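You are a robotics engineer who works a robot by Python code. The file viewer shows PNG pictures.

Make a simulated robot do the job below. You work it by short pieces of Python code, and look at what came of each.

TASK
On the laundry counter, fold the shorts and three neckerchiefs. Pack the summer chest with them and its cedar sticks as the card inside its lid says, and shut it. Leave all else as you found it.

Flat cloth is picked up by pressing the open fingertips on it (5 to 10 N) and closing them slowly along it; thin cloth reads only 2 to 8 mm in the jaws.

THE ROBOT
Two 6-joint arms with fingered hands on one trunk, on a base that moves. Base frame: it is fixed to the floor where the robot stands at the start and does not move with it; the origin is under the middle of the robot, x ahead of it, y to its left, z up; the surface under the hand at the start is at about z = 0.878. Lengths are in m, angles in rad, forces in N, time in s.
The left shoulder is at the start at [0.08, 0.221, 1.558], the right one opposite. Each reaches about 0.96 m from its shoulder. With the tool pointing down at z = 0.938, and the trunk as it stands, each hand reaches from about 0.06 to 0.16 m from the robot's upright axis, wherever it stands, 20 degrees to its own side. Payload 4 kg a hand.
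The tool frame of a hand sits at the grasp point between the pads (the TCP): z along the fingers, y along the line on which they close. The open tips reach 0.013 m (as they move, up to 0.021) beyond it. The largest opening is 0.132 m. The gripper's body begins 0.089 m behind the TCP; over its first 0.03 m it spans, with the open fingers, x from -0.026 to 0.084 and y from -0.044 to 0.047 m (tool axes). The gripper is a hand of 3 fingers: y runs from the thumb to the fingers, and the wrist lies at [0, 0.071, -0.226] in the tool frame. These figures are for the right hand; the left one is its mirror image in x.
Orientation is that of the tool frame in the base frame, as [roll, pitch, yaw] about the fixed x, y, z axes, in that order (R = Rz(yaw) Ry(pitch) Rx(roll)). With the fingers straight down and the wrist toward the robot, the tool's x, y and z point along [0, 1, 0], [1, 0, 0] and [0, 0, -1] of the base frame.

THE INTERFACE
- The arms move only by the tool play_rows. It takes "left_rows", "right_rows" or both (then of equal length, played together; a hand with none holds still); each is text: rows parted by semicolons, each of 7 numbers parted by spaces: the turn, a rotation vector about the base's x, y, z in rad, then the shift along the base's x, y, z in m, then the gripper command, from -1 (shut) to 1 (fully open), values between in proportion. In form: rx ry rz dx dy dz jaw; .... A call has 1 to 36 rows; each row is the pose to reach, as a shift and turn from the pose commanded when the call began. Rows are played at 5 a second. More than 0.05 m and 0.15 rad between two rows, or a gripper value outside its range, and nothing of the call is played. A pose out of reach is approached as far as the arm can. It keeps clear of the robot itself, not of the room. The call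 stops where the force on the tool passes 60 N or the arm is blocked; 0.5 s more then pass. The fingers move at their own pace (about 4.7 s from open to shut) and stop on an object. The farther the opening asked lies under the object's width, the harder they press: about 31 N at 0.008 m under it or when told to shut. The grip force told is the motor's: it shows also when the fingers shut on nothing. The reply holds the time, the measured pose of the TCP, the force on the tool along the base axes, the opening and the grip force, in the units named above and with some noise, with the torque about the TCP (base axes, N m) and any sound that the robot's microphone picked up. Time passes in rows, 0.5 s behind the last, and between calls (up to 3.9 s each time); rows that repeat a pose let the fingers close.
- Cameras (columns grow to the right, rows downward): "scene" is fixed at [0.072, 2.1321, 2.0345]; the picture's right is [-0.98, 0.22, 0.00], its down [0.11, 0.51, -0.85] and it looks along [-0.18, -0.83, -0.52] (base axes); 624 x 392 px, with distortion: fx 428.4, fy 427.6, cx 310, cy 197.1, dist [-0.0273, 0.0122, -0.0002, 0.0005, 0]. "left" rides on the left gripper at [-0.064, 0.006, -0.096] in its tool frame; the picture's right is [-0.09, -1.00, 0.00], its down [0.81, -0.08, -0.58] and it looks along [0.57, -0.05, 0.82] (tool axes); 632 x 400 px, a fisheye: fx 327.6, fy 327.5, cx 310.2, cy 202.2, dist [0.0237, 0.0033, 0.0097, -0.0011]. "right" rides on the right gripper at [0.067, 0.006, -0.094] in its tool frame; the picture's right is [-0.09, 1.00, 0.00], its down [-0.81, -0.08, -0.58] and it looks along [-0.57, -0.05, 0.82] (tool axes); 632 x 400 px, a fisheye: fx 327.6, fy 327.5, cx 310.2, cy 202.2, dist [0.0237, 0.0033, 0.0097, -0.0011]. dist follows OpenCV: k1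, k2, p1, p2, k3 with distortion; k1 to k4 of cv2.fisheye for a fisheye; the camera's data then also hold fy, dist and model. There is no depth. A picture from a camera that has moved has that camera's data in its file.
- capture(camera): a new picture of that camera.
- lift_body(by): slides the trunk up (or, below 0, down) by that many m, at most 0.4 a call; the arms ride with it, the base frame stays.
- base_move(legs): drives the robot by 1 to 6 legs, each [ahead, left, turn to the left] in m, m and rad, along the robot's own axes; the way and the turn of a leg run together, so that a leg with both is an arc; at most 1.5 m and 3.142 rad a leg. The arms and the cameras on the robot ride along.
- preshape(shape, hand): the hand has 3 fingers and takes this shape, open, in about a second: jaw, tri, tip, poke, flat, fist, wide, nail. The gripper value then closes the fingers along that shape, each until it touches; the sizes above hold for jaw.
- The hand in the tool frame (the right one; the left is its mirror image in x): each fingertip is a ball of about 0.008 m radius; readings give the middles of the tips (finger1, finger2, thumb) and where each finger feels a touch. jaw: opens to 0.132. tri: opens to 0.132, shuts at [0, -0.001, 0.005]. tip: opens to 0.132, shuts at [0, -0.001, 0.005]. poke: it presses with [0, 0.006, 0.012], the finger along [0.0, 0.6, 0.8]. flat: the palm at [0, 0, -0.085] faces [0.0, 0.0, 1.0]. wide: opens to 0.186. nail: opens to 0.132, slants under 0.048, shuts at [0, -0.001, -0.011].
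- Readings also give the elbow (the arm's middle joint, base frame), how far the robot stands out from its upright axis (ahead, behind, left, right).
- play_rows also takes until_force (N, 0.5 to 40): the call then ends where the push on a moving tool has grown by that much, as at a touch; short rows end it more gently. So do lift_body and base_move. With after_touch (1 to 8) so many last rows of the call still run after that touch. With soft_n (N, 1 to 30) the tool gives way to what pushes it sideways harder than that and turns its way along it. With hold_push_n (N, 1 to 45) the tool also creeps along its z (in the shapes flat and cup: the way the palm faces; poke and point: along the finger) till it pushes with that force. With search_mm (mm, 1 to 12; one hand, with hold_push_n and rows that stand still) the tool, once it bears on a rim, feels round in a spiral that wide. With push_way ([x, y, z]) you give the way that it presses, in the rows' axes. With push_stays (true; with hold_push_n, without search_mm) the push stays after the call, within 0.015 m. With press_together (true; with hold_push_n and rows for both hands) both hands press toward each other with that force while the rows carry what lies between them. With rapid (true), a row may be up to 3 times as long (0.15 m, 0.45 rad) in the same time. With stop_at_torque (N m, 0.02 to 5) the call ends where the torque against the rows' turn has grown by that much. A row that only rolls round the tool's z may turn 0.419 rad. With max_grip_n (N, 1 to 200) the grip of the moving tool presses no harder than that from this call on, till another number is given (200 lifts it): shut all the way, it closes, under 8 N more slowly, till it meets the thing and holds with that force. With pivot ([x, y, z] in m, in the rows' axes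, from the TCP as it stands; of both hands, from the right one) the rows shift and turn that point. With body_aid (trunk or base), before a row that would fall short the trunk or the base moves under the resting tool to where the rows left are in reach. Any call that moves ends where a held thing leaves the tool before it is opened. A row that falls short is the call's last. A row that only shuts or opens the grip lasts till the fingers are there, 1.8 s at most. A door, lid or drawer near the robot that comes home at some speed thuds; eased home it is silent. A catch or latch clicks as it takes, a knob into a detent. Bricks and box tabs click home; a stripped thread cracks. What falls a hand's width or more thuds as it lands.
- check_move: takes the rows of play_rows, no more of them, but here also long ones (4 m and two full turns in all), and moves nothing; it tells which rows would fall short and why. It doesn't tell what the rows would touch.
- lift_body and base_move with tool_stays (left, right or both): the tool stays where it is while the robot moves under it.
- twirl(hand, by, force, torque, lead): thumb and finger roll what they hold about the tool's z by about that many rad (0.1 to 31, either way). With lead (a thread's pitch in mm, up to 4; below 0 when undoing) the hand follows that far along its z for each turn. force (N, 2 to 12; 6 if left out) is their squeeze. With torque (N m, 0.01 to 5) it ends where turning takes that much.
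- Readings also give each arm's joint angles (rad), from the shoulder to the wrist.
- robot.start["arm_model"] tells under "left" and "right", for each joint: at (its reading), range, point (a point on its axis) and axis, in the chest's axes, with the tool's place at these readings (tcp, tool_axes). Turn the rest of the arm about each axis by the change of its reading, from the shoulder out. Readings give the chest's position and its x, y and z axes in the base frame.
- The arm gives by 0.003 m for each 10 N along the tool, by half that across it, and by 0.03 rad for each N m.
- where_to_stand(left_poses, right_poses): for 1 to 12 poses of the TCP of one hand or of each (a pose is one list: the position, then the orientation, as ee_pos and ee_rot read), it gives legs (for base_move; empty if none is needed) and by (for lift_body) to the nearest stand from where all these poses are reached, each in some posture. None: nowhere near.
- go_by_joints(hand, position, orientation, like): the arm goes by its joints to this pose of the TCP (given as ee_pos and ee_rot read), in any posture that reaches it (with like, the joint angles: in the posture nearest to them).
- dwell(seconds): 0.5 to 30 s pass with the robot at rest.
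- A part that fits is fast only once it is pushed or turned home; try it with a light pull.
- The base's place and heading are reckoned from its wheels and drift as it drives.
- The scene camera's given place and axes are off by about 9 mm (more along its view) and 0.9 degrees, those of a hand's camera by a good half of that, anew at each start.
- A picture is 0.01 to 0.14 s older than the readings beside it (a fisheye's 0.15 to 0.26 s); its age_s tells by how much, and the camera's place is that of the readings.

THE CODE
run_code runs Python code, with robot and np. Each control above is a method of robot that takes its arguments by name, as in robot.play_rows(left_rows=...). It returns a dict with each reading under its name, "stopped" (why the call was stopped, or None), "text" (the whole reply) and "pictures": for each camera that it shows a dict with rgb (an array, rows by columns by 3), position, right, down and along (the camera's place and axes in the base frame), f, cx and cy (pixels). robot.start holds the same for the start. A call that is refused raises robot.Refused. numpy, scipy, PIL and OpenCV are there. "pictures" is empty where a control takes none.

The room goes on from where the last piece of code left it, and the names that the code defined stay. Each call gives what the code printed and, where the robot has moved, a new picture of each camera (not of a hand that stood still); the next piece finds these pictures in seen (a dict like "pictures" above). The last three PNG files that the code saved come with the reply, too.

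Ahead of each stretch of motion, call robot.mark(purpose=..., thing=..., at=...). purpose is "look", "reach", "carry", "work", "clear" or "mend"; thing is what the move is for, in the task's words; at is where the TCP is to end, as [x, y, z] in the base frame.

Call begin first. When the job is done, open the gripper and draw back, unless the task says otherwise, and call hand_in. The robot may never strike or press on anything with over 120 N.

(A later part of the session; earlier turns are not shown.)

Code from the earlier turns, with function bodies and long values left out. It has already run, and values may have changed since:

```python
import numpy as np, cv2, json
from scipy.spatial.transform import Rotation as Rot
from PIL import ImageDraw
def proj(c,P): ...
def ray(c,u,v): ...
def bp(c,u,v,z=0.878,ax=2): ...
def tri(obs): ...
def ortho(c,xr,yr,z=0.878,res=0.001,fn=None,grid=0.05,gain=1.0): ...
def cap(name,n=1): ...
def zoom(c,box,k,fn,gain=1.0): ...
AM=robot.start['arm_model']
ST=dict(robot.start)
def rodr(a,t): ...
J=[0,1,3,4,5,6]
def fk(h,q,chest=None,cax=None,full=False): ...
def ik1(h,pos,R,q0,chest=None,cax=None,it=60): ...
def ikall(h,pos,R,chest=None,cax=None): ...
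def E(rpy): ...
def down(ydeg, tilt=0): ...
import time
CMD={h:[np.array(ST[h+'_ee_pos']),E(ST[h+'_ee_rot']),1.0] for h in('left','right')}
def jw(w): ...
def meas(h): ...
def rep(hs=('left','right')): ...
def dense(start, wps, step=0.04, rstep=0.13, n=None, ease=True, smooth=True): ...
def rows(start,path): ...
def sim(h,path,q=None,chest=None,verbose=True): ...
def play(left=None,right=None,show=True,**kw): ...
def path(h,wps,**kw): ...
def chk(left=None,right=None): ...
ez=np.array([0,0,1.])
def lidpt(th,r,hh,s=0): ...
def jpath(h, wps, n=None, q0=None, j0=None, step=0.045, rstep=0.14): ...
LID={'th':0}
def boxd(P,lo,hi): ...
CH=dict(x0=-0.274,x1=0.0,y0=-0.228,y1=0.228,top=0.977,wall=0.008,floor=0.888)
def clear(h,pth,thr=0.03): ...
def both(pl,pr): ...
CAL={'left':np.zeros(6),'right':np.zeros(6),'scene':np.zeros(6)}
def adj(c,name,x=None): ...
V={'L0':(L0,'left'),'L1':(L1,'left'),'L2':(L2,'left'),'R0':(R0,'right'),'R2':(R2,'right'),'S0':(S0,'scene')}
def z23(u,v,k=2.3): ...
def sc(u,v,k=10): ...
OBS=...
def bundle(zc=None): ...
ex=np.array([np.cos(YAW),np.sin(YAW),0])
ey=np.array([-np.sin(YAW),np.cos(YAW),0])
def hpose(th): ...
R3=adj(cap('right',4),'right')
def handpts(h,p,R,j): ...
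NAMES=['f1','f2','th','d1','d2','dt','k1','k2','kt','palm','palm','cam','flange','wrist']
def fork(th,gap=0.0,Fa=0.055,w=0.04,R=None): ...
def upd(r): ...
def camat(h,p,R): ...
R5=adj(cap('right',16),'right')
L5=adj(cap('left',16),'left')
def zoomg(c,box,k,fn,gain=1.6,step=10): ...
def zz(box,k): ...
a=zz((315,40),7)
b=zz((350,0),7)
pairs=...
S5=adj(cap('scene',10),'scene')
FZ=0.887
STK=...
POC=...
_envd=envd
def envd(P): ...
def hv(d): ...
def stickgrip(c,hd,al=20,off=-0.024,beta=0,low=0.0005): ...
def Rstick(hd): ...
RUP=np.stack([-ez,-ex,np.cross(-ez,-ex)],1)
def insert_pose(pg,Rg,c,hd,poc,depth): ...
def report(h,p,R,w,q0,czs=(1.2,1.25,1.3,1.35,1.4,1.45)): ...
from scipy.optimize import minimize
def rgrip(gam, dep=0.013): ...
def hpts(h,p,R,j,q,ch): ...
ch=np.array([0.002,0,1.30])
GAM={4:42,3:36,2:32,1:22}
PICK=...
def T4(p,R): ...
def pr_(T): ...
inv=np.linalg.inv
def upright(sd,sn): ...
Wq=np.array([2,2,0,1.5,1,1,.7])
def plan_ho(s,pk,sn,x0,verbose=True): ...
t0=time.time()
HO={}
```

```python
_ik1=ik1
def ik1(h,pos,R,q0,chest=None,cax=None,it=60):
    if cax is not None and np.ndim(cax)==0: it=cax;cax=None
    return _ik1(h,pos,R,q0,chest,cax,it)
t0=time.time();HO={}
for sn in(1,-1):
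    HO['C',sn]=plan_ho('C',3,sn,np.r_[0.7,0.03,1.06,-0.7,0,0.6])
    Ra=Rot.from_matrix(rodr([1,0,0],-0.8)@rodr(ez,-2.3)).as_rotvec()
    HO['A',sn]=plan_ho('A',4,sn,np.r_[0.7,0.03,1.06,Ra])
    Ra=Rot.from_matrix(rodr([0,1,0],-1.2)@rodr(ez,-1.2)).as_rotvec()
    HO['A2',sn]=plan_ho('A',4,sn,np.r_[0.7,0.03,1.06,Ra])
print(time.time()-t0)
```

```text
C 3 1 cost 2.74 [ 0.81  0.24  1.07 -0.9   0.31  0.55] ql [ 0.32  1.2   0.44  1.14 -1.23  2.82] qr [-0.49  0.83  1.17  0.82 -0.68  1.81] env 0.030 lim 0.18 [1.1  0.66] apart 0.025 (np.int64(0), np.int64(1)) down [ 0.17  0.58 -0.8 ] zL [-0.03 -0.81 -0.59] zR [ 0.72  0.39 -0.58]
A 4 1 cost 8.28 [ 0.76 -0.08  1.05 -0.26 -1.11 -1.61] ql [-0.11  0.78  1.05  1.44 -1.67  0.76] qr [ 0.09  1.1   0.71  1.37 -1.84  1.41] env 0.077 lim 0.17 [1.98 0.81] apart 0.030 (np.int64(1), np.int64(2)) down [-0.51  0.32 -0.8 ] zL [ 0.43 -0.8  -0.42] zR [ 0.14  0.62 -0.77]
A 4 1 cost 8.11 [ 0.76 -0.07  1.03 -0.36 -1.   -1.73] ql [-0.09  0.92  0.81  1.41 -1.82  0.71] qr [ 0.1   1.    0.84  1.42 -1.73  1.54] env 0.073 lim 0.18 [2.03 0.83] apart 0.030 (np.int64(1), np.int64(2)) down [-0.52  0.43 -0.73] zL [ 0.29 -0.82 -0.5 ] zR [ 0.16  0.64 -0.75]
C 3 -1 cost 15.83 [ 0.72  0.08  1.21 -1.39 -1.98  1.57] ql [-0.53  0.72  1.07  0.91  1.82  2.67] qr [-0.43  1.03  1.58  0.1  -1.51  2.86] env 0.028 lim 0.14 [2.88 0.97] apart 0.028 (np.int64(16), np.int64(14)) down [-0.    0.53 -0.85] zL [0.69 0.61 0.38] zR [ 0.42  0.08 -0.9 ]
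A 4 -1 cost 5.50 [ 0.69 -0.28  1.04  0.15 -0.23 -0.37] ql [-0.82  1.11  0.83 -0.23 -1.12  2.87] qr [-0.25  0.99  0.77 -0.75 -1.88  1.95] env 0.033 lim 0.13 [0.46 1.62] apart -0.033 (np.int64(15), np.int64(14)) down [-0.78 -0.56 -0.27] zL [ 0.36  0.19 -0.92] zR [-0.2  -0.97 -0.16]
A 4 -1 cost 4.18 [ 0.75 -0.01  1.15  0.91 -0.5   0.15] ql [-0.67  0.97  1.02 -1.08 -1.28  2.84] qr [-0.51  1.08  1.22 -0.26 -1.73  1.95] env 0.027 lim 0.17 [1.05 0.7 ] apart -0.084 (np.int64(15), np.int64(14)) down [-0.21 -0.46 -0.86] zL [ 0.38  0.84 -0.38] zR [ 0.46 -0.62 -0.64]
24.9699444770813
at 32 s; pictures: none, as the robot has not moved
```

```python
def frame(dn,zL,sd):
    dn=np.array(dn,float);dn/=np.linalg.norm(dn);n=-np.array(zL,float);n-=dn*(n@dn);n/=np.linalg.norm(n);u=dn*sd
    return np.stack([u,np.cross(n,u),n],1)
def mkho(s,pk,pos,dn,zL):
    c,hd=STK[s];pg,Rg=stickgrip(c,hd,**PICK[s]);TS=T4(c,Rstick(hd));TL=inv(TS)@T4(pg,Rg)
    sd=np.sign(PICK[s]['off']);TU=T4(POC[pk]+ez*0.05,upright(sd,1));o,R=rgrip(GAM[pk]);TR=inv(TU)@T4(TU[:3,3]+o,R)
    T=T4(pos,frame(dn,zL,sd))
    ql,e1=ik1('left',*pr_(T@TL),[0,0.6,0,0.8,1.0,-1.4,2.0 if sd>0 else 0.8],ch);qr,e2=ik1('right',*pr_(T@TR),[0,0.6,0,0.8,0.7,-1.2,1.5],ch)
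    A,ra=hpts('left',*pr_(T@TL),jw(0.028),ql,ch);B,rb=hpts('right',*pr_(T@TR),jw(0.035),qr,ch);D=np.linalg.norm(A[:,None]-B[None],axis=2)-ra[:,None]-rb[None]
    m=min(min((d-ra).min() for d in envd(A).values()),min((d-rb).min() for d in envd(B).values()))
    print(s,pk,'ql',ql[J].round(2),round(e1,4),'qr',qr[J].round(2),round(e2,4),'apart %.3f env %.3f'%(D.min(),m))
    return dict(s=s,pk=pk,T=T,TL=TL,TR=TR,TU=TU,pg=pg,Rg=Rg,sd=sd,TS=TS)
H={}
H['D']=mkho('D',1,[0.70,0.05,1.04],[0.35,0.62,-0.7],[0,-0.75,-0.66])
H['B']=mkho('B',2,[0.72,0.05,1.04],[0.3,0.62,-0.72],[0,-0.75,-0.66])
H['C']=mkho('C',3,[0.75,0.06,1.04],[0.25,0.62,-0.74],[0,-0.77,-0.64])
H['A']=mkho('A',4,[0.76,-0.04,1.04],[-0.5,0.38,-0.77],[0.35,-0.8,-0.48])
h_=H['D'];pw,Rw=pr_(h_['T']@h_['TR']);dn=h_['T'][:3,0]*h_['sd'];pw=pw-0.05*Rw[:,2]
pl=jpath('left',[([0.63,0.13,1.10],down(50,35),0.2),([0.705,0.131,1.02],down(95,0),jw(0.045))])
pr=jpath('right',[(pw,Rw,jw(0.035))],n=len(pl)-4)
clear('left',pl);clear('right',pr);both(pl,pr);print(pw)
for cz in(1.5,1.4,1.3):
    print([ik1(h,p_[-1][0],p_[-1][1],sim(h,p_,verbose=False)[0][-1],np.array([0.002,0,cz])) for h,p_ in(('left',pl),('right',pr))])
```

```text
D 1 ql [ 0.06  0.63  1.48  0.92 -1.26  3.  ] 0.0531 qr [-0.19  0.36  1.86  1.07 -1.01  1.84] 0.0 apart 0.028 env 0.041
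B 2 ql [ 0.06  0.59  1.5   0.89 -1.13  3.  ] 0.0689 qr [-0.22  0.36  1.83  1.03 -0.88  1.75] 0.0001 apart 0.025 env 0.042
C 3 ql [ 0.07  0.75  1.25  0.91 -1.2   3.  ] 0.059 qr [-0.23  0.43  1.71  1.04 -0.85  1.69] 0.0 apart 0.027 env 0.041
A 4 ql [-0.04  0.82  0.97  1.44 -1.81  0.73] 0.0 qr [ 0.04  1.01  0.85  1.39 -1.73  1.51] 0.0 apart 0.031 env 0.081
left n 18 bad rows [] maxerr 0.0000 max dq 0.15 qend [-0.03  0.74  0.75  0.7  -1.44  1.62] q5 range -1.98 -1.44 wrist [0.43 0.07 1.25] [0.7  0.2  1.36]
   near: {}
right n 14 bad rows [] maxerr 0.0000 max dq 0.15 qend [-0.15  0.12  1.49  1.54 -0.88  1.09] q5 range -0.88 -0.29 wrist [ 0.41 -0.16  1.17] [ 0.5  -0.16  1.24]
   near: {}
   arms apart: (0.009, 12, (np.int64(10), np.int64(8)))
[0.6534 0.0063 1.0893]
[(array([-0.0313,  0.7183,  0.    ,  0.9729,  0.6923, -1.5879,  1.7393]), np.float64(3.721749719722895e-06)), (array([-0.1505,  0.1227,  0.    ,  1.6605,  1.4011, -0.8946,  1.3113]), np.float64(5.799128527630955e-05))]
[(array([-0.0313,  0.7661,  0.    ,  1.1799,  0.7113, -1.7828,  1.9046]), np.float64(7.10459002435741e-05)), (array([-0.1505,  0.1867,  0.    ,  1.8785,  1.1979, -0.971 ,  1.65  ]), np.float64(5.703632007391667e-05))]
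[(array([-0.0313,  0.8787,  0.    ,  1.2734,  0.7525, -1.9366,  2.0483]), np.float64(1.3078373168103385e-05)), (array([-0.1505,  0.3213,  0.    ,  2.021 ,  1.0473, -1.0921,  1.9412]), np.float64(1.9873853718028465e-05))]
at 32 s; pictures: none, as the robot has not moved
```

```python
def tune(s,pk,pos):
    c,hd=STK[s];pg,Rg=stickgrip(c,hd,**PICK[s]);TS=T4(c,Rstick(hd));TL=inv(TS)@T4(pg,Rg)
    sd=np.sign(PICK[s]['off']);TU=T4(POC[pk]+ez*0.05,upright(sd,1));o,R=rgrip(GAM[pk]);TR=inv(TU)@T4(TU[:3,3]+o,R)
    ql0,_=ik1('left',pg,Rg,[0,0.6,0,0.8,0.5,-1.2,2.0],ch);qr0,_=ik1('right',*pr_(TU@TR),[0,0.6,0,0.8,0.7,-1.4,1.3],ch);rg=np.array(AM['left']['range'])
    F0=frame([0.5,0.35,-0.8],[-0.1,-0.85,-0.5],sd)
    def ev(x):
        T=T4(pos,Rot.from_rotvec(x).as_matrix()@F0)
        ql,e1=ik1('left',*pr_(T@TL),ql0,ch,25);qr,e2=ik1('right',*pr_(T@TR),qr0,ch,25)
        lim=min(np.minimum(q-rg[:,0],rg[:,1]-q)[J].min() for q in(ql,qr));sing=min(abs(ql[5]),abs(qr[5]))
        A,ra=hpts('left',*pr_(T@TL),jw(0.028),ql,ch);B,rb=hpts('right',*pr_(T@TR),jw(0.035),qr,ch)
        m=min(min((d-ra).min() for d in envd(A).values()),min((d-rb).min() for d in envd(B).values()))
        return Rot.from_matrix((T@TL)[:3,:3]@Rg.T).magnitude()**2+Rot.from_matrix((T@TR)[:3,:3]@(TU@TR)[:3,:3].T).magnitude()**2+300*(e1+e2)+100*max(0,0.2-lim)**2+20*max(0,0.4-sing)**2+3000*max(0,0.03-m)**2,T
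    r=minimize(lambda x:ev(x)[0],np.zeros(3),method='Nelder-Mead',options=dict(maxfev=150,initial_simplex=np.vstack([np.zeros(3),0.25*np.eye(3)])));T=ev(r.x)[1]
    print(T[:3,0]*sd,-T[:3,2],r.fun)
    return mkho(s,pk,pos,T[:3,0]*sd,-T[:3,2])
H['D']=tune('D',1,[0.69,0.09,1.04]);H['B']=tune('B',2,[0.72,0.08,1.04]);H['C']=tune('C',3,[0.75,0.10,1.04])
```

```text
[ 0.6408  0.3925 -0.6598] [-0.2792 -0.6814 -0.6765] 2.14678911338919
D 1 ql [ 0.13  0.86  1.05  1.23 -1.55  2.7 ] 0.0 qr [-0.53  0.27  1.94  0.07 -0.58  2.5 ] 0.0 apart 0.028 env 0.049
[ 0.5513  0.4812 -0.6815] [-0.2372 -0.6928 -0.681 ] 1.8654292189224793
B 2 ql [ 0.12  0.81  1.11  1.19 -1.37  2.79] 0.0 qr [-0.48  0.3   1.85  0.2  -0.49  2.35] 0.0 apart 0.025 env 0.052
[ 0.4308  0.5226 -0.7357] [-0.2169 -0.7314 -0.6465] 1.5406566365307637
C 3 ql [ 0.14  0.98  0.81  1.13 -1.38  2.8 ] 0.0 qr [-0.45  0.41  1.73  0.36 -0.55  2.2 ] 0.0 apart 0.027 env 0.048
at 32 s; pictures: none, as the robot has not moved
```

```python
h_=H['D'];pw,Rw=pr_(h_['T']@h_['TR']);pw=np.array([0.60,-0.06,1.10])
pl=jpath('left',[([0.63,0.135,1.10],down(50,35),0.2),([0.712,0.131,1.00],down(95,0),jw(0.042))])
pr=jpath('right',[(pw,Rw,jw(0.035))],n=len(pl)-6)
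clear('left',pl);clear('right',pr);both(pl,pr)
for cz in(1.5,1.4,1.3):
    print([np.round(ik1(h,p_[-1][0],p_[-1][1],sim(h,p_,verbose=False)[0][-1],np.array([0.002,0,cz]))[0],2) for h,p_ in(('left',pl),('right',pr))])
```

```text
left n 18 bad rows [] maxerr 0.0000 max dq 0.17 qend [-0.03  0.81  0.56  0.71 -1.35  1.54] q5 range -1.98 -1.35 wrist [0.43 0.08 1.23] [0.71 0.2  1.36]
   near: {}
right n 12 bad rows [] maxerr 0.0001 max dq 0.19 qend [-0.26 -0.17  1.79  1.6  -0.31  0.98] q5 range -0.31 -0.27 wrist [ 0.39 -0.16  1.16] [ 0.41 -0.14  1.24]
   near: {}
   arms apart: (0.063, 10, (np.int64(10), np.int64(8)))
[array([-0.03,  0.75,  0.  ,  0.86,  0.69, -1.52,  1.69]), array([-0.26, -0.17,  0.  ,  1.96,  1.1 , -0.35,  1.5 ])]
[array([-0.03,  0.77,  0.  ,  1.11,  0.7 , -1.73,  1.86]), array([-0.26, -0.09,  0.  ,  2.19,  0.61, -0.55,  2.04])]
[array([-0.03,  0.87,  0.  ,  1.22,  0.74, -1.9 ,  2.01]), array([-0.26,  0.07,  0.  ,  2.36,  0.42, -0.84,  2.29])]
at 32 s; pictures: none, as the robot has not moved
```

```python
robot.mark(purpose='reach',thing='cedar stick',at=H['D']['pg'].tolist())
r=play(left=pl,right=pr)
def lift(by,**kw):
    before={h:meas(h) for h in CMD}
    r=robot.lift_body(by=by,**kw);upd(r)
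    for h in CMD: CMD[h]=[*meas(h),CMD[h][2]]
    rep();return r
if not r['stopped']:
    r=lift(-0.25,tool_stays='both');print(ST['left_fingertips'])
```

```text
t 36.9 stopped None chest [0.0021, -0.0, 1.5588]
  left pos [0.7106, 0.131, 0.9996] rot [3.138, -0.002, -3.053] F [-1.4, 0.0, -0.7] T [0.01, -0.25, 0.04] w 0.043 gf 0.0 q [-0.033, 0.789, 0.0, 0.613, 0.707, -1.363, 1.553]
  right pos [0.5996, -0.0597, 1.0999] rot [-2.195, -0.584, -1.037] F [0.6, 0.4, 0.1] T [-0.05, 0.0, -0.07] w 0.0352 gf 0.0 q [-0.265, -0.176, 0.0, 1.799, 1.614, -0.309, 0.958]
t 41.2 stopped None chest [0.002, 0.0001, 1.3095]
  left pos [0.7107, 0.1311, 1.0003] rot [3.138, -0.002, -3.054] F [-1.0, -0.8, -0.5] T [0.15, -0.17, 0.01] w 0.043 gf 0.1 q [-0.033, 0.852, 0.0, 1.236, 0.733, -1.888, 2.002]
  right pos [0.5997, -0.06, 1.1011] rot [-2.194, -0.585, -1.039] F [0.4, 0.8, 0.4] T [-0.07, 0.03, -0.13] w 0.0352 gf 0.1 q [-0.264, 0.049, 0.0, 2.353, 0.433, -0.812, 2.267]
[[-0.0121, 0.0275, 0.0048], [0.0126, 0.029, 0.0046], [0.0002, -0.0298, 0.0043]]
at 41 s; pictures: scene, right, left
```

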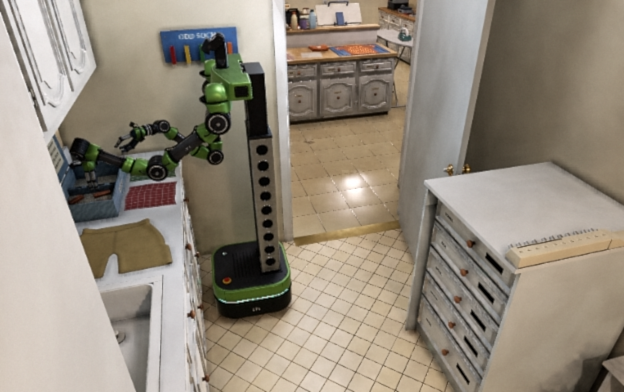

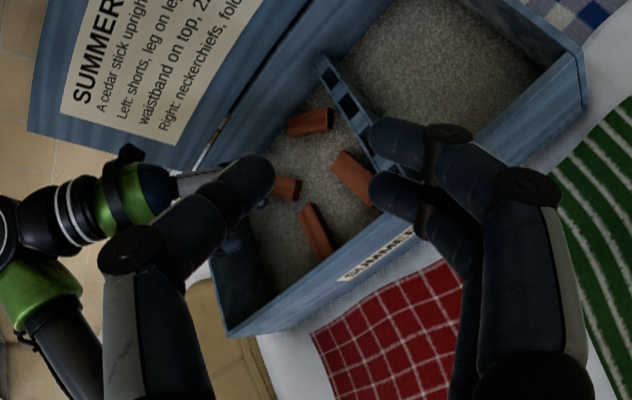

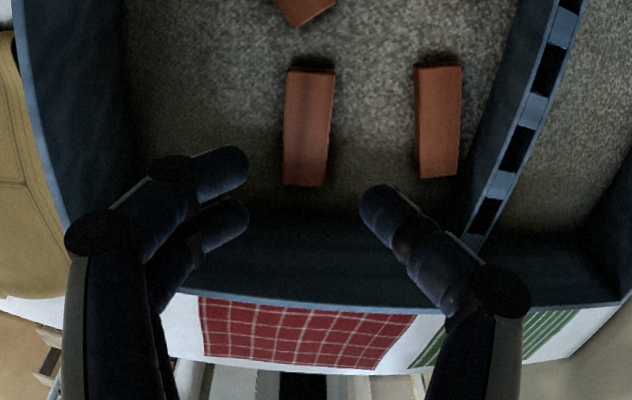

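```python
ch=np.array(ST['chest position'])
def boxlines(T,dims):
    d=np.array(dims)/2;C=np.array([[a,b,c] for a in(-1,1) for b in(-1,1) for c in(-1,1)])*d
    return [(T[:3,:3]@C[i]+T[:3,3],T[:3,:3]@C[j]+T[:3,3]) for i in range(8) for j in range(i) if np.sum(C[i]!=C[j])==1]
def poclines(k):
    c=[POC[k]+ex*a*0.016+ey*b*0.008 for a,b in((1,1),(1,-1),(-1,-1),(-1,1))];return [(c[i],c[(i+1)%4]) for i in range(4)]
SD=(0.080,0.028,0.012)
def overlay(c,lines,box,k,fn,gain=1.7,col=(0,255,0,200)):
    im=zoom(c,box,k,fn,gain);d=ImageDraw.Draw(im,'RGBA')
    for a_,b_ in lines:
        uv=proj(c,a_+np.linspace(0,1,6)[:,None]*(b_-a_));uv=(uv-box[:2]+0.5)*k
        if np.abs(uv).max()<5000: d.line([tuple(x) for x in uv],fill=col,width=1)
    im.save(fn);return im
L6=adj(cap('left',12),'left');R6=adj(cap('right',12),'right')
lines=sum([boxlines(T4(c,Rstick(hd)),SD) for c,hd in STK.values()],[])+sum([poclines(k) for k in POC],[])
overlay(L6,lines,(250,0,600,260),4.4,'a.png',2);overlay(R6,lines,(240,40,440,280),5,'b.png',2)
```

```text
at 41 s; pictures: a.png, b.png
```

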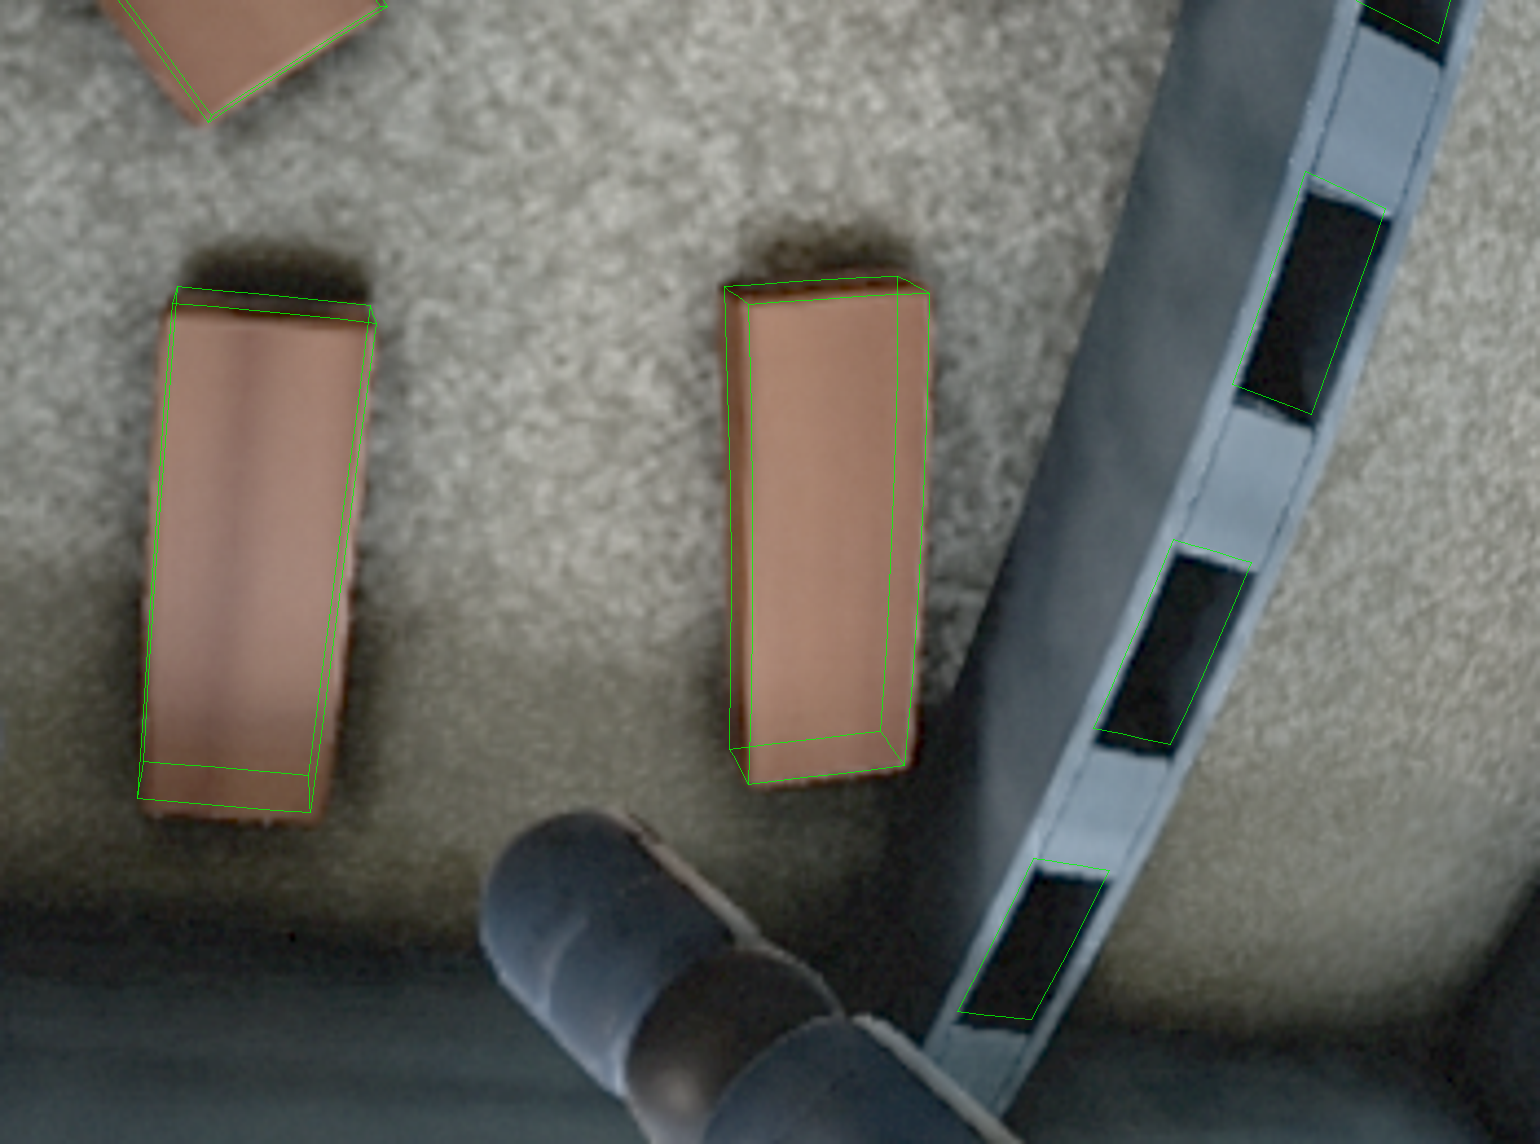

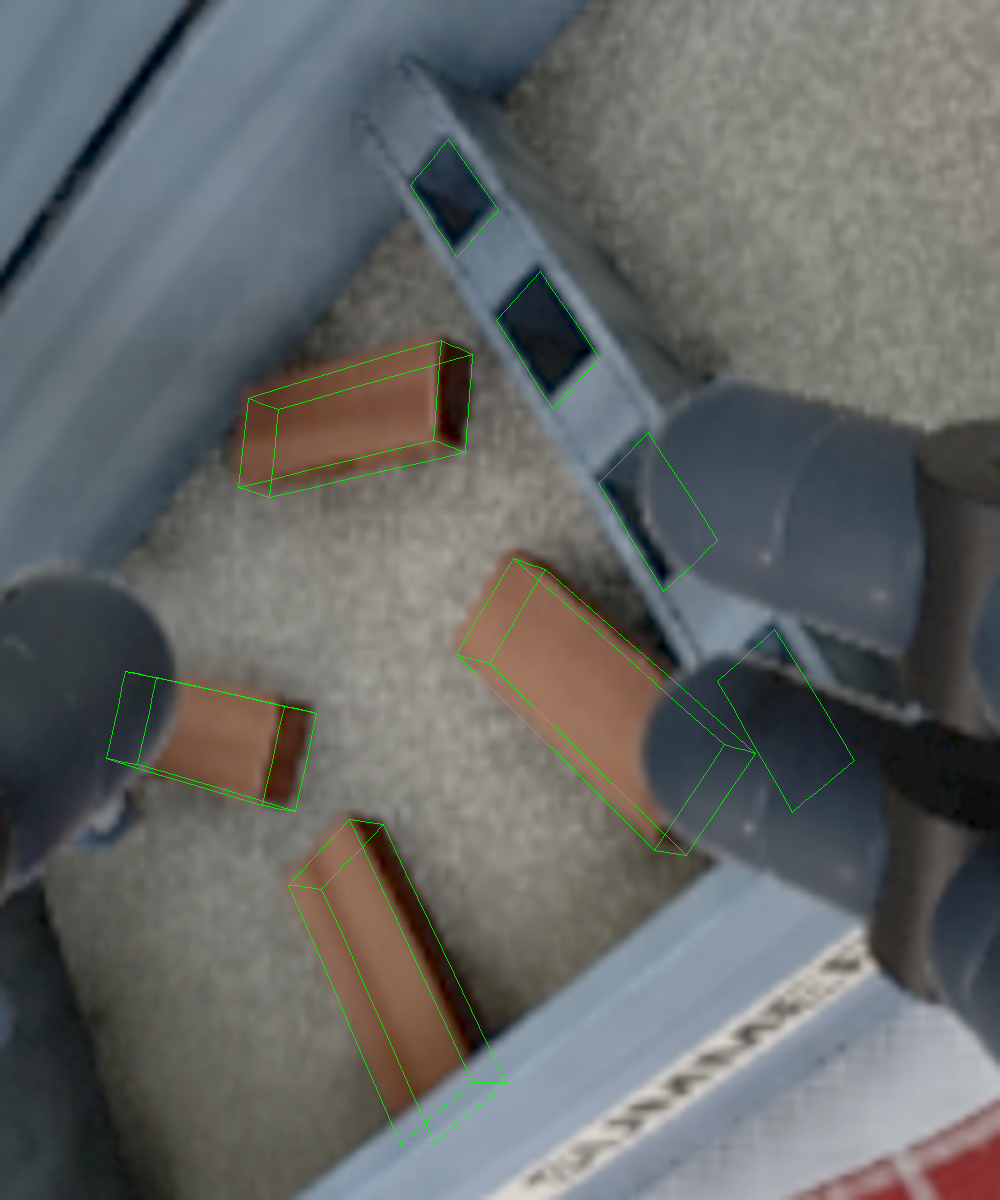

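```python
def unadj(c,name):
    x=CAL[name];M=np.stack([c['right'],c['down'],c['along']],1)@Rot.from_rotvec(x[3:]).as_matrix().T
    d=dict(c);d['position']=c['position']-M@x[:3];d['right'],d['down'],d['along']=M.T;return d
for n,c,h in(('L5',L5,'left'),('R5',R5,'right'),('L6',L6,'left'),('R6',R6,'right'),('R3',R3,'right')): V[n]=(unadj(c,h),h)
S5r=unadj(S5,'scene')
for n,(x,y) in pairs.items():
    if n not in('B4','divL'): OBS[n]={'R5':a(*x),'L5':b(*y)}
OBS['B4']={'L5':b(972,146)}
l6=zz((250,0),4.4);r6=zz((240,40),5)
for n,p_ in dict(D1=(378,330),D2=(160,315),B1=(932,297),B2=(743,308),B3=(748,790),B4=(912,770),C2=(197,125),C1=(387,3),p3a=(1392,218),p3d=(1308,192),p3c=(1240,402),p3b=(1312,428),p2a=(1252,570),p2d=(1180,553),p2c=(1096,748),p2b=(1172,758),p1a=(1110,878),p1d=(1037,872),p1c=(961,1025),p1b=(1033,1033),p4c=(1360,24),p4b=(1442,58)).items(): OBS.setdefault(n,{})['L6']=l6(*p_)
for n,p_ in dict(p3b=(535,318),p2a=(645,382),p2b=(803,464),p1a=(925,538),p1b=(1102,645),p1c=(1070,732)).items(): OBS[n]['R5']=a(*p_)
for n,p_ in dict(p4a=(447,140),p4b=(494,203),p4c=(454,248),p4d=(413,182),p3a=(537,271),p3b=(595,350),p3c=(550,397),p3d=(500,315),D1=(349,820),D2=(288,883),B1=(513,550),B2=(452,640)).items(): OBS[n]['R6']=r6(*p_)
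PT=bundle()
L6=adj(*V['L6']);R6=adj(*V['R6']);L5=adj(*V['L5']);R5=adj(*V['R5']);R3=adj(*V['R3']);S5=adj(S5r,'scene')
for k in POC:
    C=np.array([PT['p%d%s'%(k,s)] for s in'abcd']);print(k,C.mean(0),'was',POC[k],'size',np.linalg.norm(C[0]+C[3]-C[1]-C[2])/2,np.linalg.norm(C[0]+C[1]-C[2]-C[3])/2)
for s in'ABC':
    C=np.array([PT[s+str(i)] for i in range(1,5)]);print(s,C.mean(0),STK[s][0],[round(float(np.linalg.norm(C[i]-C[(i+1)%4])),4) for i in range(4)])
zt=PT['D1'][2];Dn=[bp(L6,*l6(*p_),0.8995) for p_ in((378,330),(160,315),(143,815),(325,826))];print(PT['D1'],PT['D2'],Dn)
```

```text
{'left': array([ 0.0005, -0.0024, -0.0058,  0.0024,  0.0053, -0.0008]), 'right': array([-0.003 ,  0.0109, -0.0032, -0.0009, -0.0052, -0.0077]), 'scene': array([ 0.0005,  0.0028, -0.0023,  0.0042, -0.0011,  0.0012])} z 0.881179371533375 rms 0.44850763642731417
4 [ 0.838  -0.0015  0.9251] was [ 0.8404 -0.0012  0.922 ] size 0.030957505283830657 0.01528988091998767
3 [ 0.7824 -0.0042  0.9246] was [ 0.7835 -0.0036  0.922 ] size 0.03164561963231542 0.015031476493323632
2 [ 0.7263 -0.0069  0.924 ] was [ 0.7272 -0.006   0.922 ] size 0.03293145664515444 0.01490186737374127
1 [ 0.6699 -0.0094  0.9239] was [ 0.671  -0.0085  0.922 ] size 0.0328531693417684 0.015352127007780844
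A [0.8408 0.0735 0.9007] [0.8426 0.074  0.893 ] [0.0274, 0.0795, 0.0274, 0.0805]
B [0.7202 0.0421 0.9004] [0.72   0.0426 0.893 ] [0.0285, 0.0807, 0.0293, 0.0806]
C [0.7983 0.1653 0.9009] [0.7991 0.1656 0.893 ] [0.0295, 0.0777, 0.0275, 0.0762]
[0.7375 0.1193 0.9002] [0.7344 0.1485 0.8997] [array([0.7376, 0.1191, 0.8995]), array([0.7341, 0.149 , 0.8995]), array([0.6531, 0.1393, 0.8995]), array([0.6565, 0.1097, 0.8995])]
at 41 s; pictures: none, as the robot has not moved
```

```python
FZ=0.8885
POC={4:np.array([0.8385,-0.0016,0.924]),3:np.array([0.7823,-0.0042,0.924]),2:np.array([0.7261,-0.0068,0.924]),1:np.array([0.6699,-0.0093,0.924])}
STK={'A':(np.array([0.8410,0.0736,0.8945]),56.4),'B':(np.array([0.7202,0.0421,0.8945]),19.3),'C':(np.array([0.7985,0.1653,0.8945]),45.0),'D':(np.array([0.6955,0.1291,0.8945]),6.7)}
pg,Rg=stickgrip(*STK['D'],**PICK['D']);print(pg)
robot.mark(purpose='reach',thing='cedar stick',at=pg.tolist())
r=play(left=path('left',[(pg+[0,0,0.04],Rg,jw(0.042)),(pg+[0,0,0.008],Rg,jw(0.042))],step=0.03),show=False)
r=play(left=path('left',[(pg+[0,0,-0.005],Rg,jw(0.042))],step=0.002,ease=False),until_force=3);print(ST.get('left_touch'))
```

```text
[0.7173 0.1317 0.902 ]
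t 44.8 stopped stopped in row 7 (left hand): the force on the tool changed by as much as was asked; the commanded pose now lies on the row's line, as far along as the tool got chest [0.0018, 0.0001, 1.3094]
  left pos [0.7169, 0.1316, 0.9007] rot [-3.138, 0.002, -3.025] F [-1.2, -1.4, 0.4] T [0.22, -0.3, 0.03] w 0.043 gf 0.0 q [-0.03, 0.768, 0.0, 1.089, 0.698, -1.695, 1.864]
[[-0.01, 0.0291, 0.0146], [0.0128, 0.0276, 0.0151], None]
at 45 s; pictures: scene, left
```

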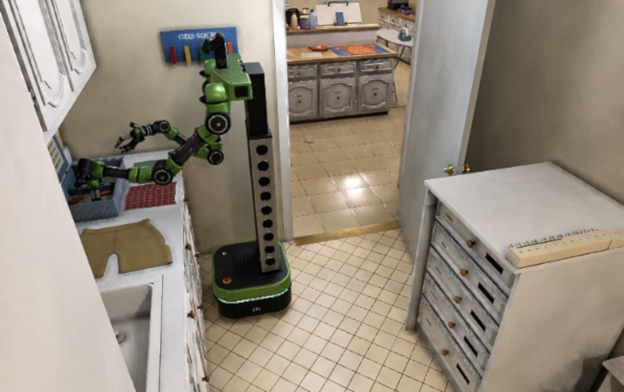

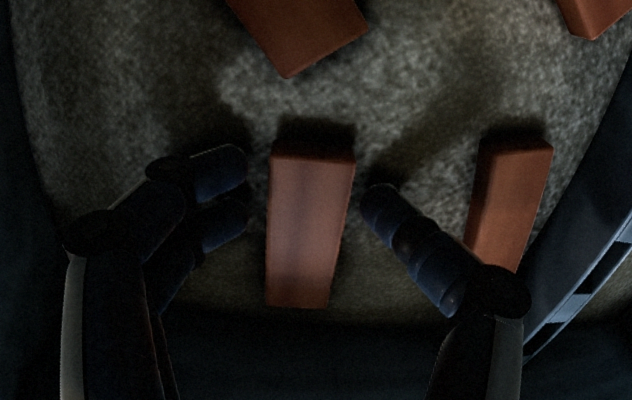

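```python
ZP=0.9010
p,R,_=CMD['left'];p=np.array([pg[0],pg[1],ZP])
r=play(left=[(p,Rg,jw(0.03)),(p,Rg,jw(0.015)),(p,Rg,jw(0.015))],max_grip_n=12);print(ST['left_fingertips'],ST.get('left_touch'))
L7=adj(cap('left',8),'left')
overlay(L7,boxlines(T4(STK['D'][0]-[0,0,0.0015],Rstick(STK['D'][1])),SD),(220,110,420,330),5,'a.png',2)
```

```text
t 45.8 stopped None chest [0.0018, 0.0001, 1.3095]
  left pos [0.7177, 0.1319, 0.9004] rot [-3.142, -0.007, -3.025] F [-0.6, -0.1, -0.5] T [0.07, -0.13, 0.02] w 0.0269 gf 12.0 q [-0.03, 0.778, 0.0, 1.072, 0.696, -1.696, 1.864]
[[-0.0121, 0.0212, 0.0044], [0.0117, 0.0215, 0.0049], [0.0, -0.0212, 0.0033]] [[-0.0121, 0.0159, 0.0049], [0.0105, 0.0146, 0.0052], [0.0002, -0.0154, 0.0038]]
at 46 s; pictures: scene, left, a.png
```

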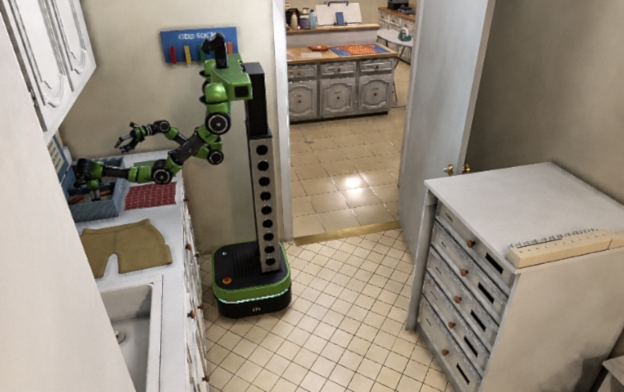

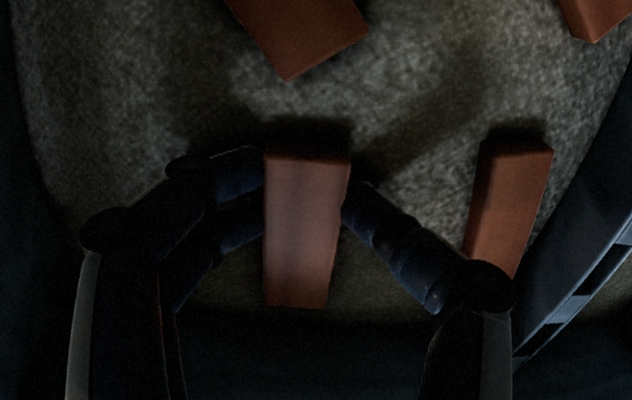

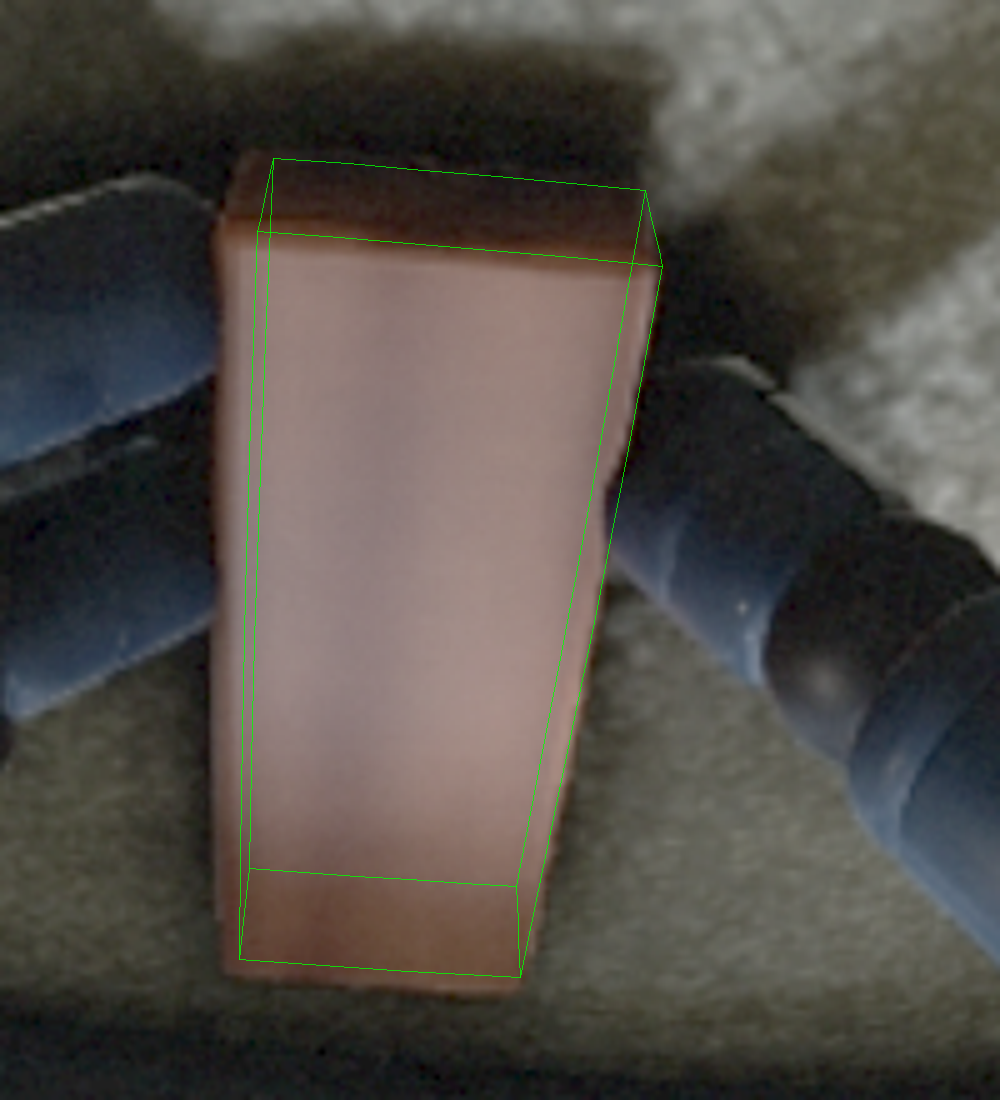

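```python
SD=(0.080,0.030,0.013)
def held_left(s):
    # stick's frame in the left tool frame, from where it lay and from the fingers' touch
    p,R=meas('left');c,hd=STK[s];c=np.array([c[0],c[1],0.8928]);T=inv(T4(p,R))@T4(c,Rstick(hd))
    f=np.array(ST['left_fingertips']);yaw=np.arctan2(f[1,1]-f[0,1],f[1,0]-f[0,0]);ym=((f[0,1]+f[1,1])/2+f[2,1])/2
    print('lay',T[:3,3],T[:3,0],'fingers say y',ym,'yaw',np.degrees(yaw))
    T[1,3]=ym+T[0,3]*T[1,0]/T[0,0]
    return T
def ho_paths(h_,SL,back=0.035):
    TLp=h_['T']@inv(SL);pL_,RL_=pr_(TLp);p,R,j=CMD['left']
    pl=jpath('left',[(p+[0,0,0.05],R,j),(pL_,RL_,j)],step=0.04)
    pR_,RRr=pr_(h_['T']@h_['TR']);dn=h_['T'][:3,0]*h_['sd']
    pr=jpath('right',[(pR_-back*(RRr[:,2]+dn)/np.linalg.norm(RRr[:,2]+dn),RRr,jw(0.032))],step=0.035)
    pr=[tuple(CMD['right'])]*max(0,len(pl)-len(pr)+1)+pr
    clear('left',pl);clear('right',pr);both(pl,pr);return pl,pr
h_=H['D'];SL=held_left('D');pl,pr=ho_paths(h_,SL)
```

```text
lay [ 0.0223 -0.0002  0.0078] [-1.      0.0003 -0.007 ] fingers say y 7.500000000000041e-05 yaw 0.722177461544806
left n 10 bad rows [] maxerr 0.0000 max dq 0.13 qend [ 0.13  0.86  1.02  1.24 -1.54  2.67] q5 range -1.78 -1.54 wrist [0.71 0.2  1.15] [0.72 0.3  1.19]
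   near: {'counter': (0.029, 'f1', 0)}
right n 11 bad rows [] maxerr 0.0000 max dq 0.10 qend [-0.55  0.23  2.04  0.04 -0.64  2.53] q5 range -0.81 -0.64 wrist [ 0.39 -0.14  1.14] [ 0.43 -0.01  1.16]
   near: {}
   arms apart: (0.056, 10, (np.int64(0), np.int64(1)))
at 46 s; pictures: none, as the robot has not moved
```

```python
robot.mark(purpose='carry',thing='cedar stick',at=pl[-1][0].tolist())
r=play(left=pl,right=pr);print(ST.get('left_touch'))
def look2(T,extra=[],k=4,half=(130,110)):
    out=[]
    for h,fn in(('left','a.png'),('right','b.png')):
        c=adj(cap(h,8),h);uv=proj(c,T[:3,3])[0];u=int(np.clip(uv[0],half[0],632-half[0]));v=int(np.clip(uv[1],half[1],400-half[1]))
        overlay(c,boxlines(T,SD)+extra,(u-half[0],v-half[1],u+half[0],v+half[1]),k,fn,2);out.append(c)
    return out
TSn=T4(*meas('left'))@SL;cl,cr=look2(TSn)
```

```text
t 49.0 stopped None chest [0.002, 0.0004, 1.3095]
  left pos [0.7068, 0.1042, 1.0301] rot [-2.689, -0.731, -2.593] F [-2.6, -1.4, -2.0] T [-0.04, -0.22, 0.25] w 0.0269 gf 11.8 q [0.127, 0.85, 0.0, 1.033, 1.237, -1.545, 2.683]
  right pos [0.6415, 0.0698, 1.0795] rot [-2.199, -0.585, -1.037] F [0.4, 0.3, 0.4] T [-0.03, 0.0, -0.06] w 0.0336 gf 0.1 q [-0.55, 0.222, 0.0, 2.049, 0.037, -0.639, 2.527]
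[[-0.012, 0.0149, 0.0047], [0.0117, 0.0154, 0.0047], [0.0001, -0.0142, 0.004]]
at 49 s; pictures: scene, right, left, a.png, b.png
```

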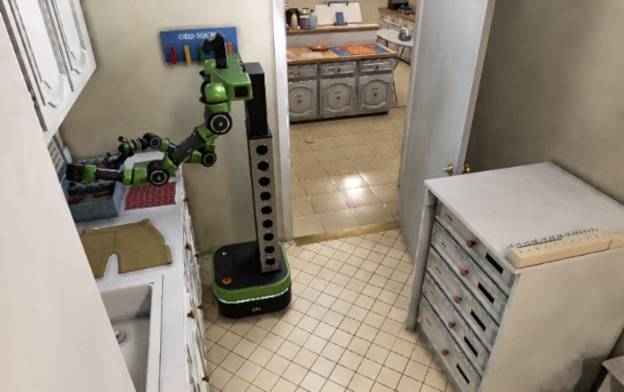

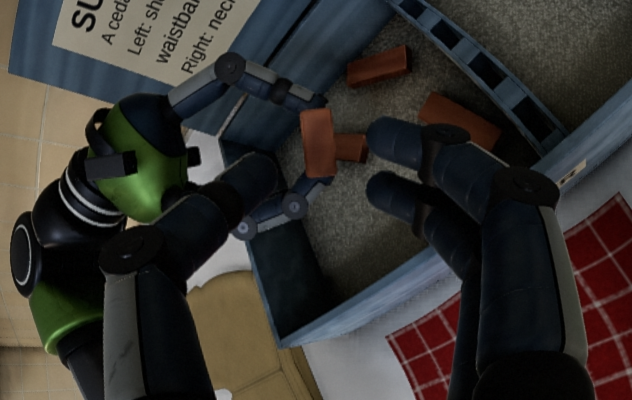

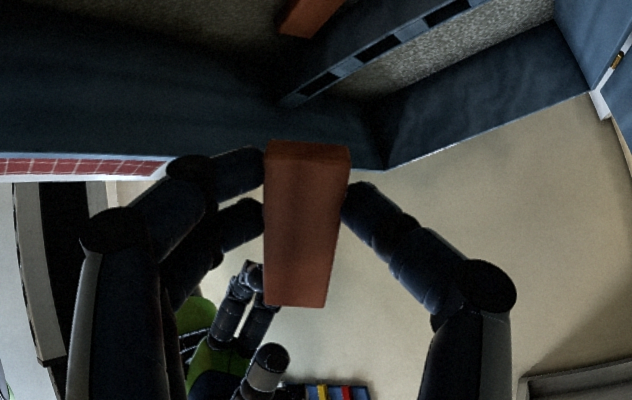

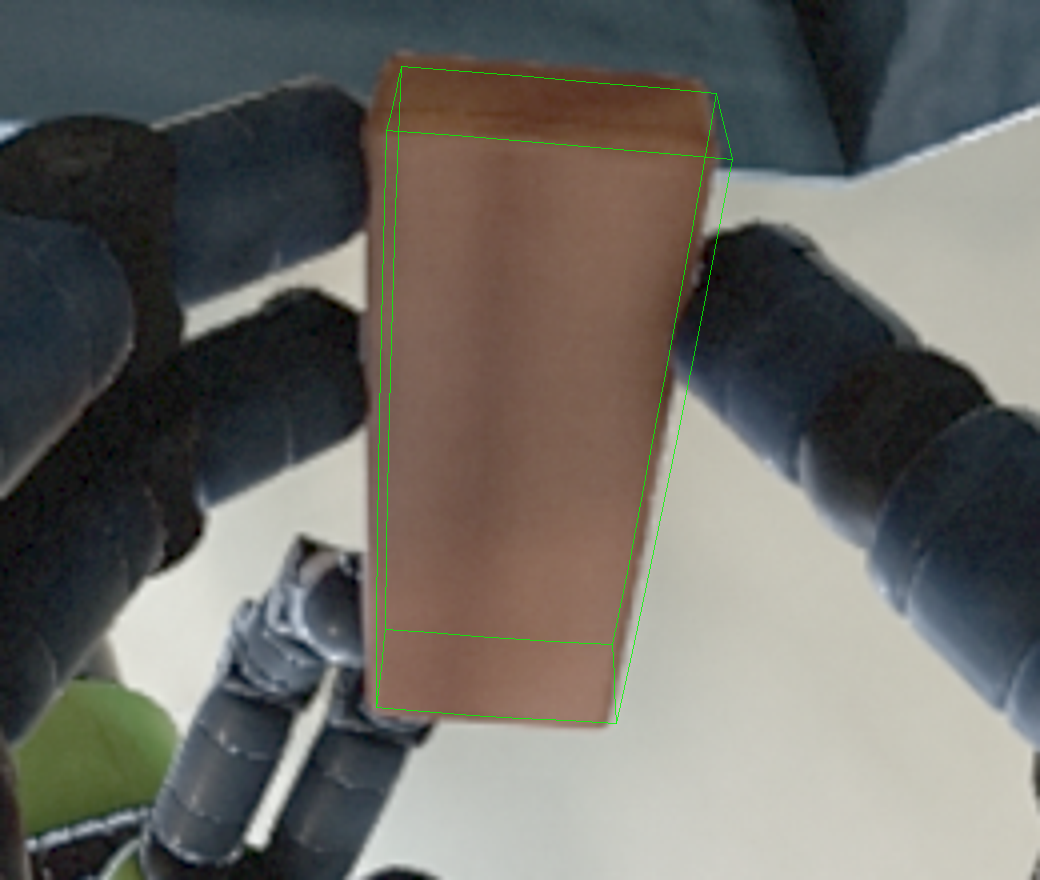

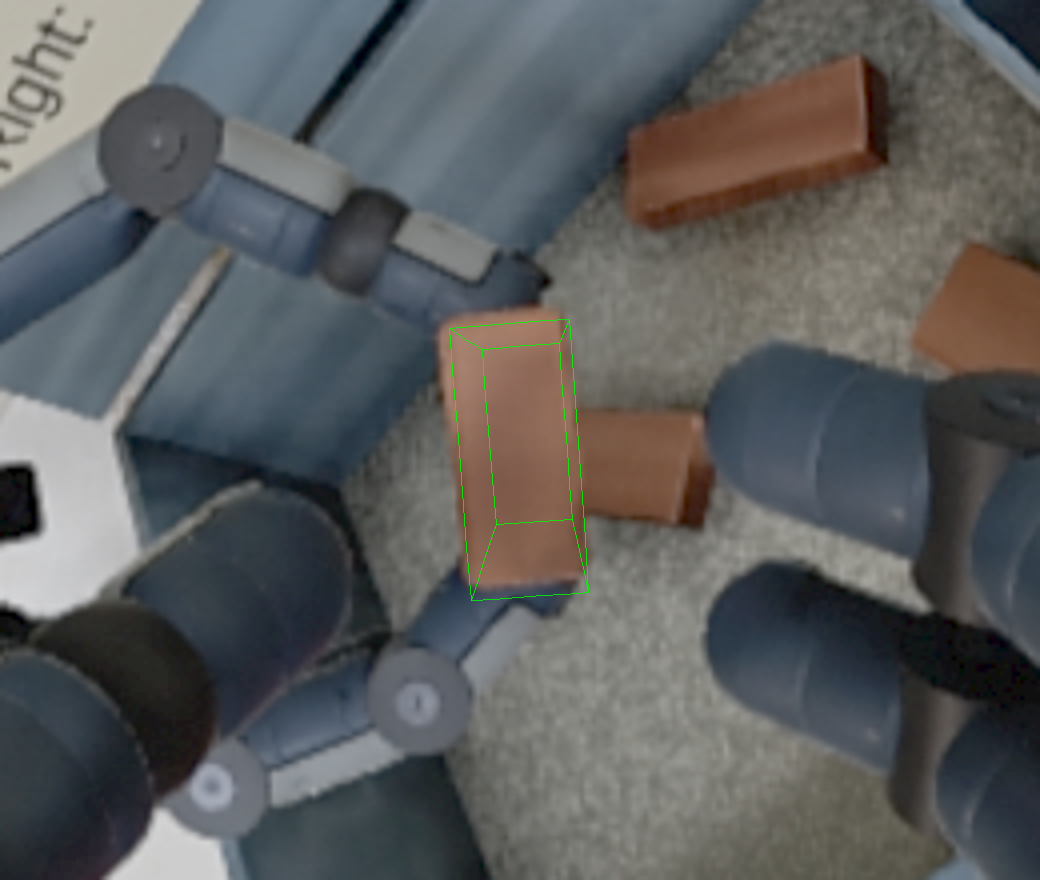

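```python
def take(h_,TSn):
    pR_,RRr=pr_(TSn@h_['TR'])
    robot.mark(purpose='reach',thing='cedar stick',at=pR_.tolist())
    pr=path('right',[(pR_,RRr,jw(0.028))],step=0.015)+[(pR_,RRr,-1)]*2
    r=play(right=pr,max_grip_n=14);print(ST['right_fingertips'],ST.get('right_touch'),ST['left_ft_force'],ST.get('left_touch'))
take(h_,TSn)
```

```text
t 51.9 stopped None chest [0.0021, 0.0005, 1.3095]
  right pos [0.6691, 0.0787, 1.0593] rot [-2.199, -0.585, -1.037] F [0.4, -0.1, 0.4] T [-0.08, 0.06, -0.06] w 0.0094 gf 14.1 q [-0.534, 0.258, 0.0, 1.927, 0.07, -0.557, 2.498]
[[0.0119, 0.0124, 0.0048], [-0.0115, 0.0123, 0.006], [0.0001, -0.0139, 0.0027]] [[0.0113, 0.0066, 0.0054], [-0.0121, 0.006, 0.0052], [-0.0005, -0.008, 0.0039]] [-2.5, -1.6, -1.4] [[-0.0119, 0.0154, 0.0051], [0.0106, 0.0158, 0.0054], [-0.0001, -0.0149, 0.0044]]
at 52 s; pictures: scene, right
```

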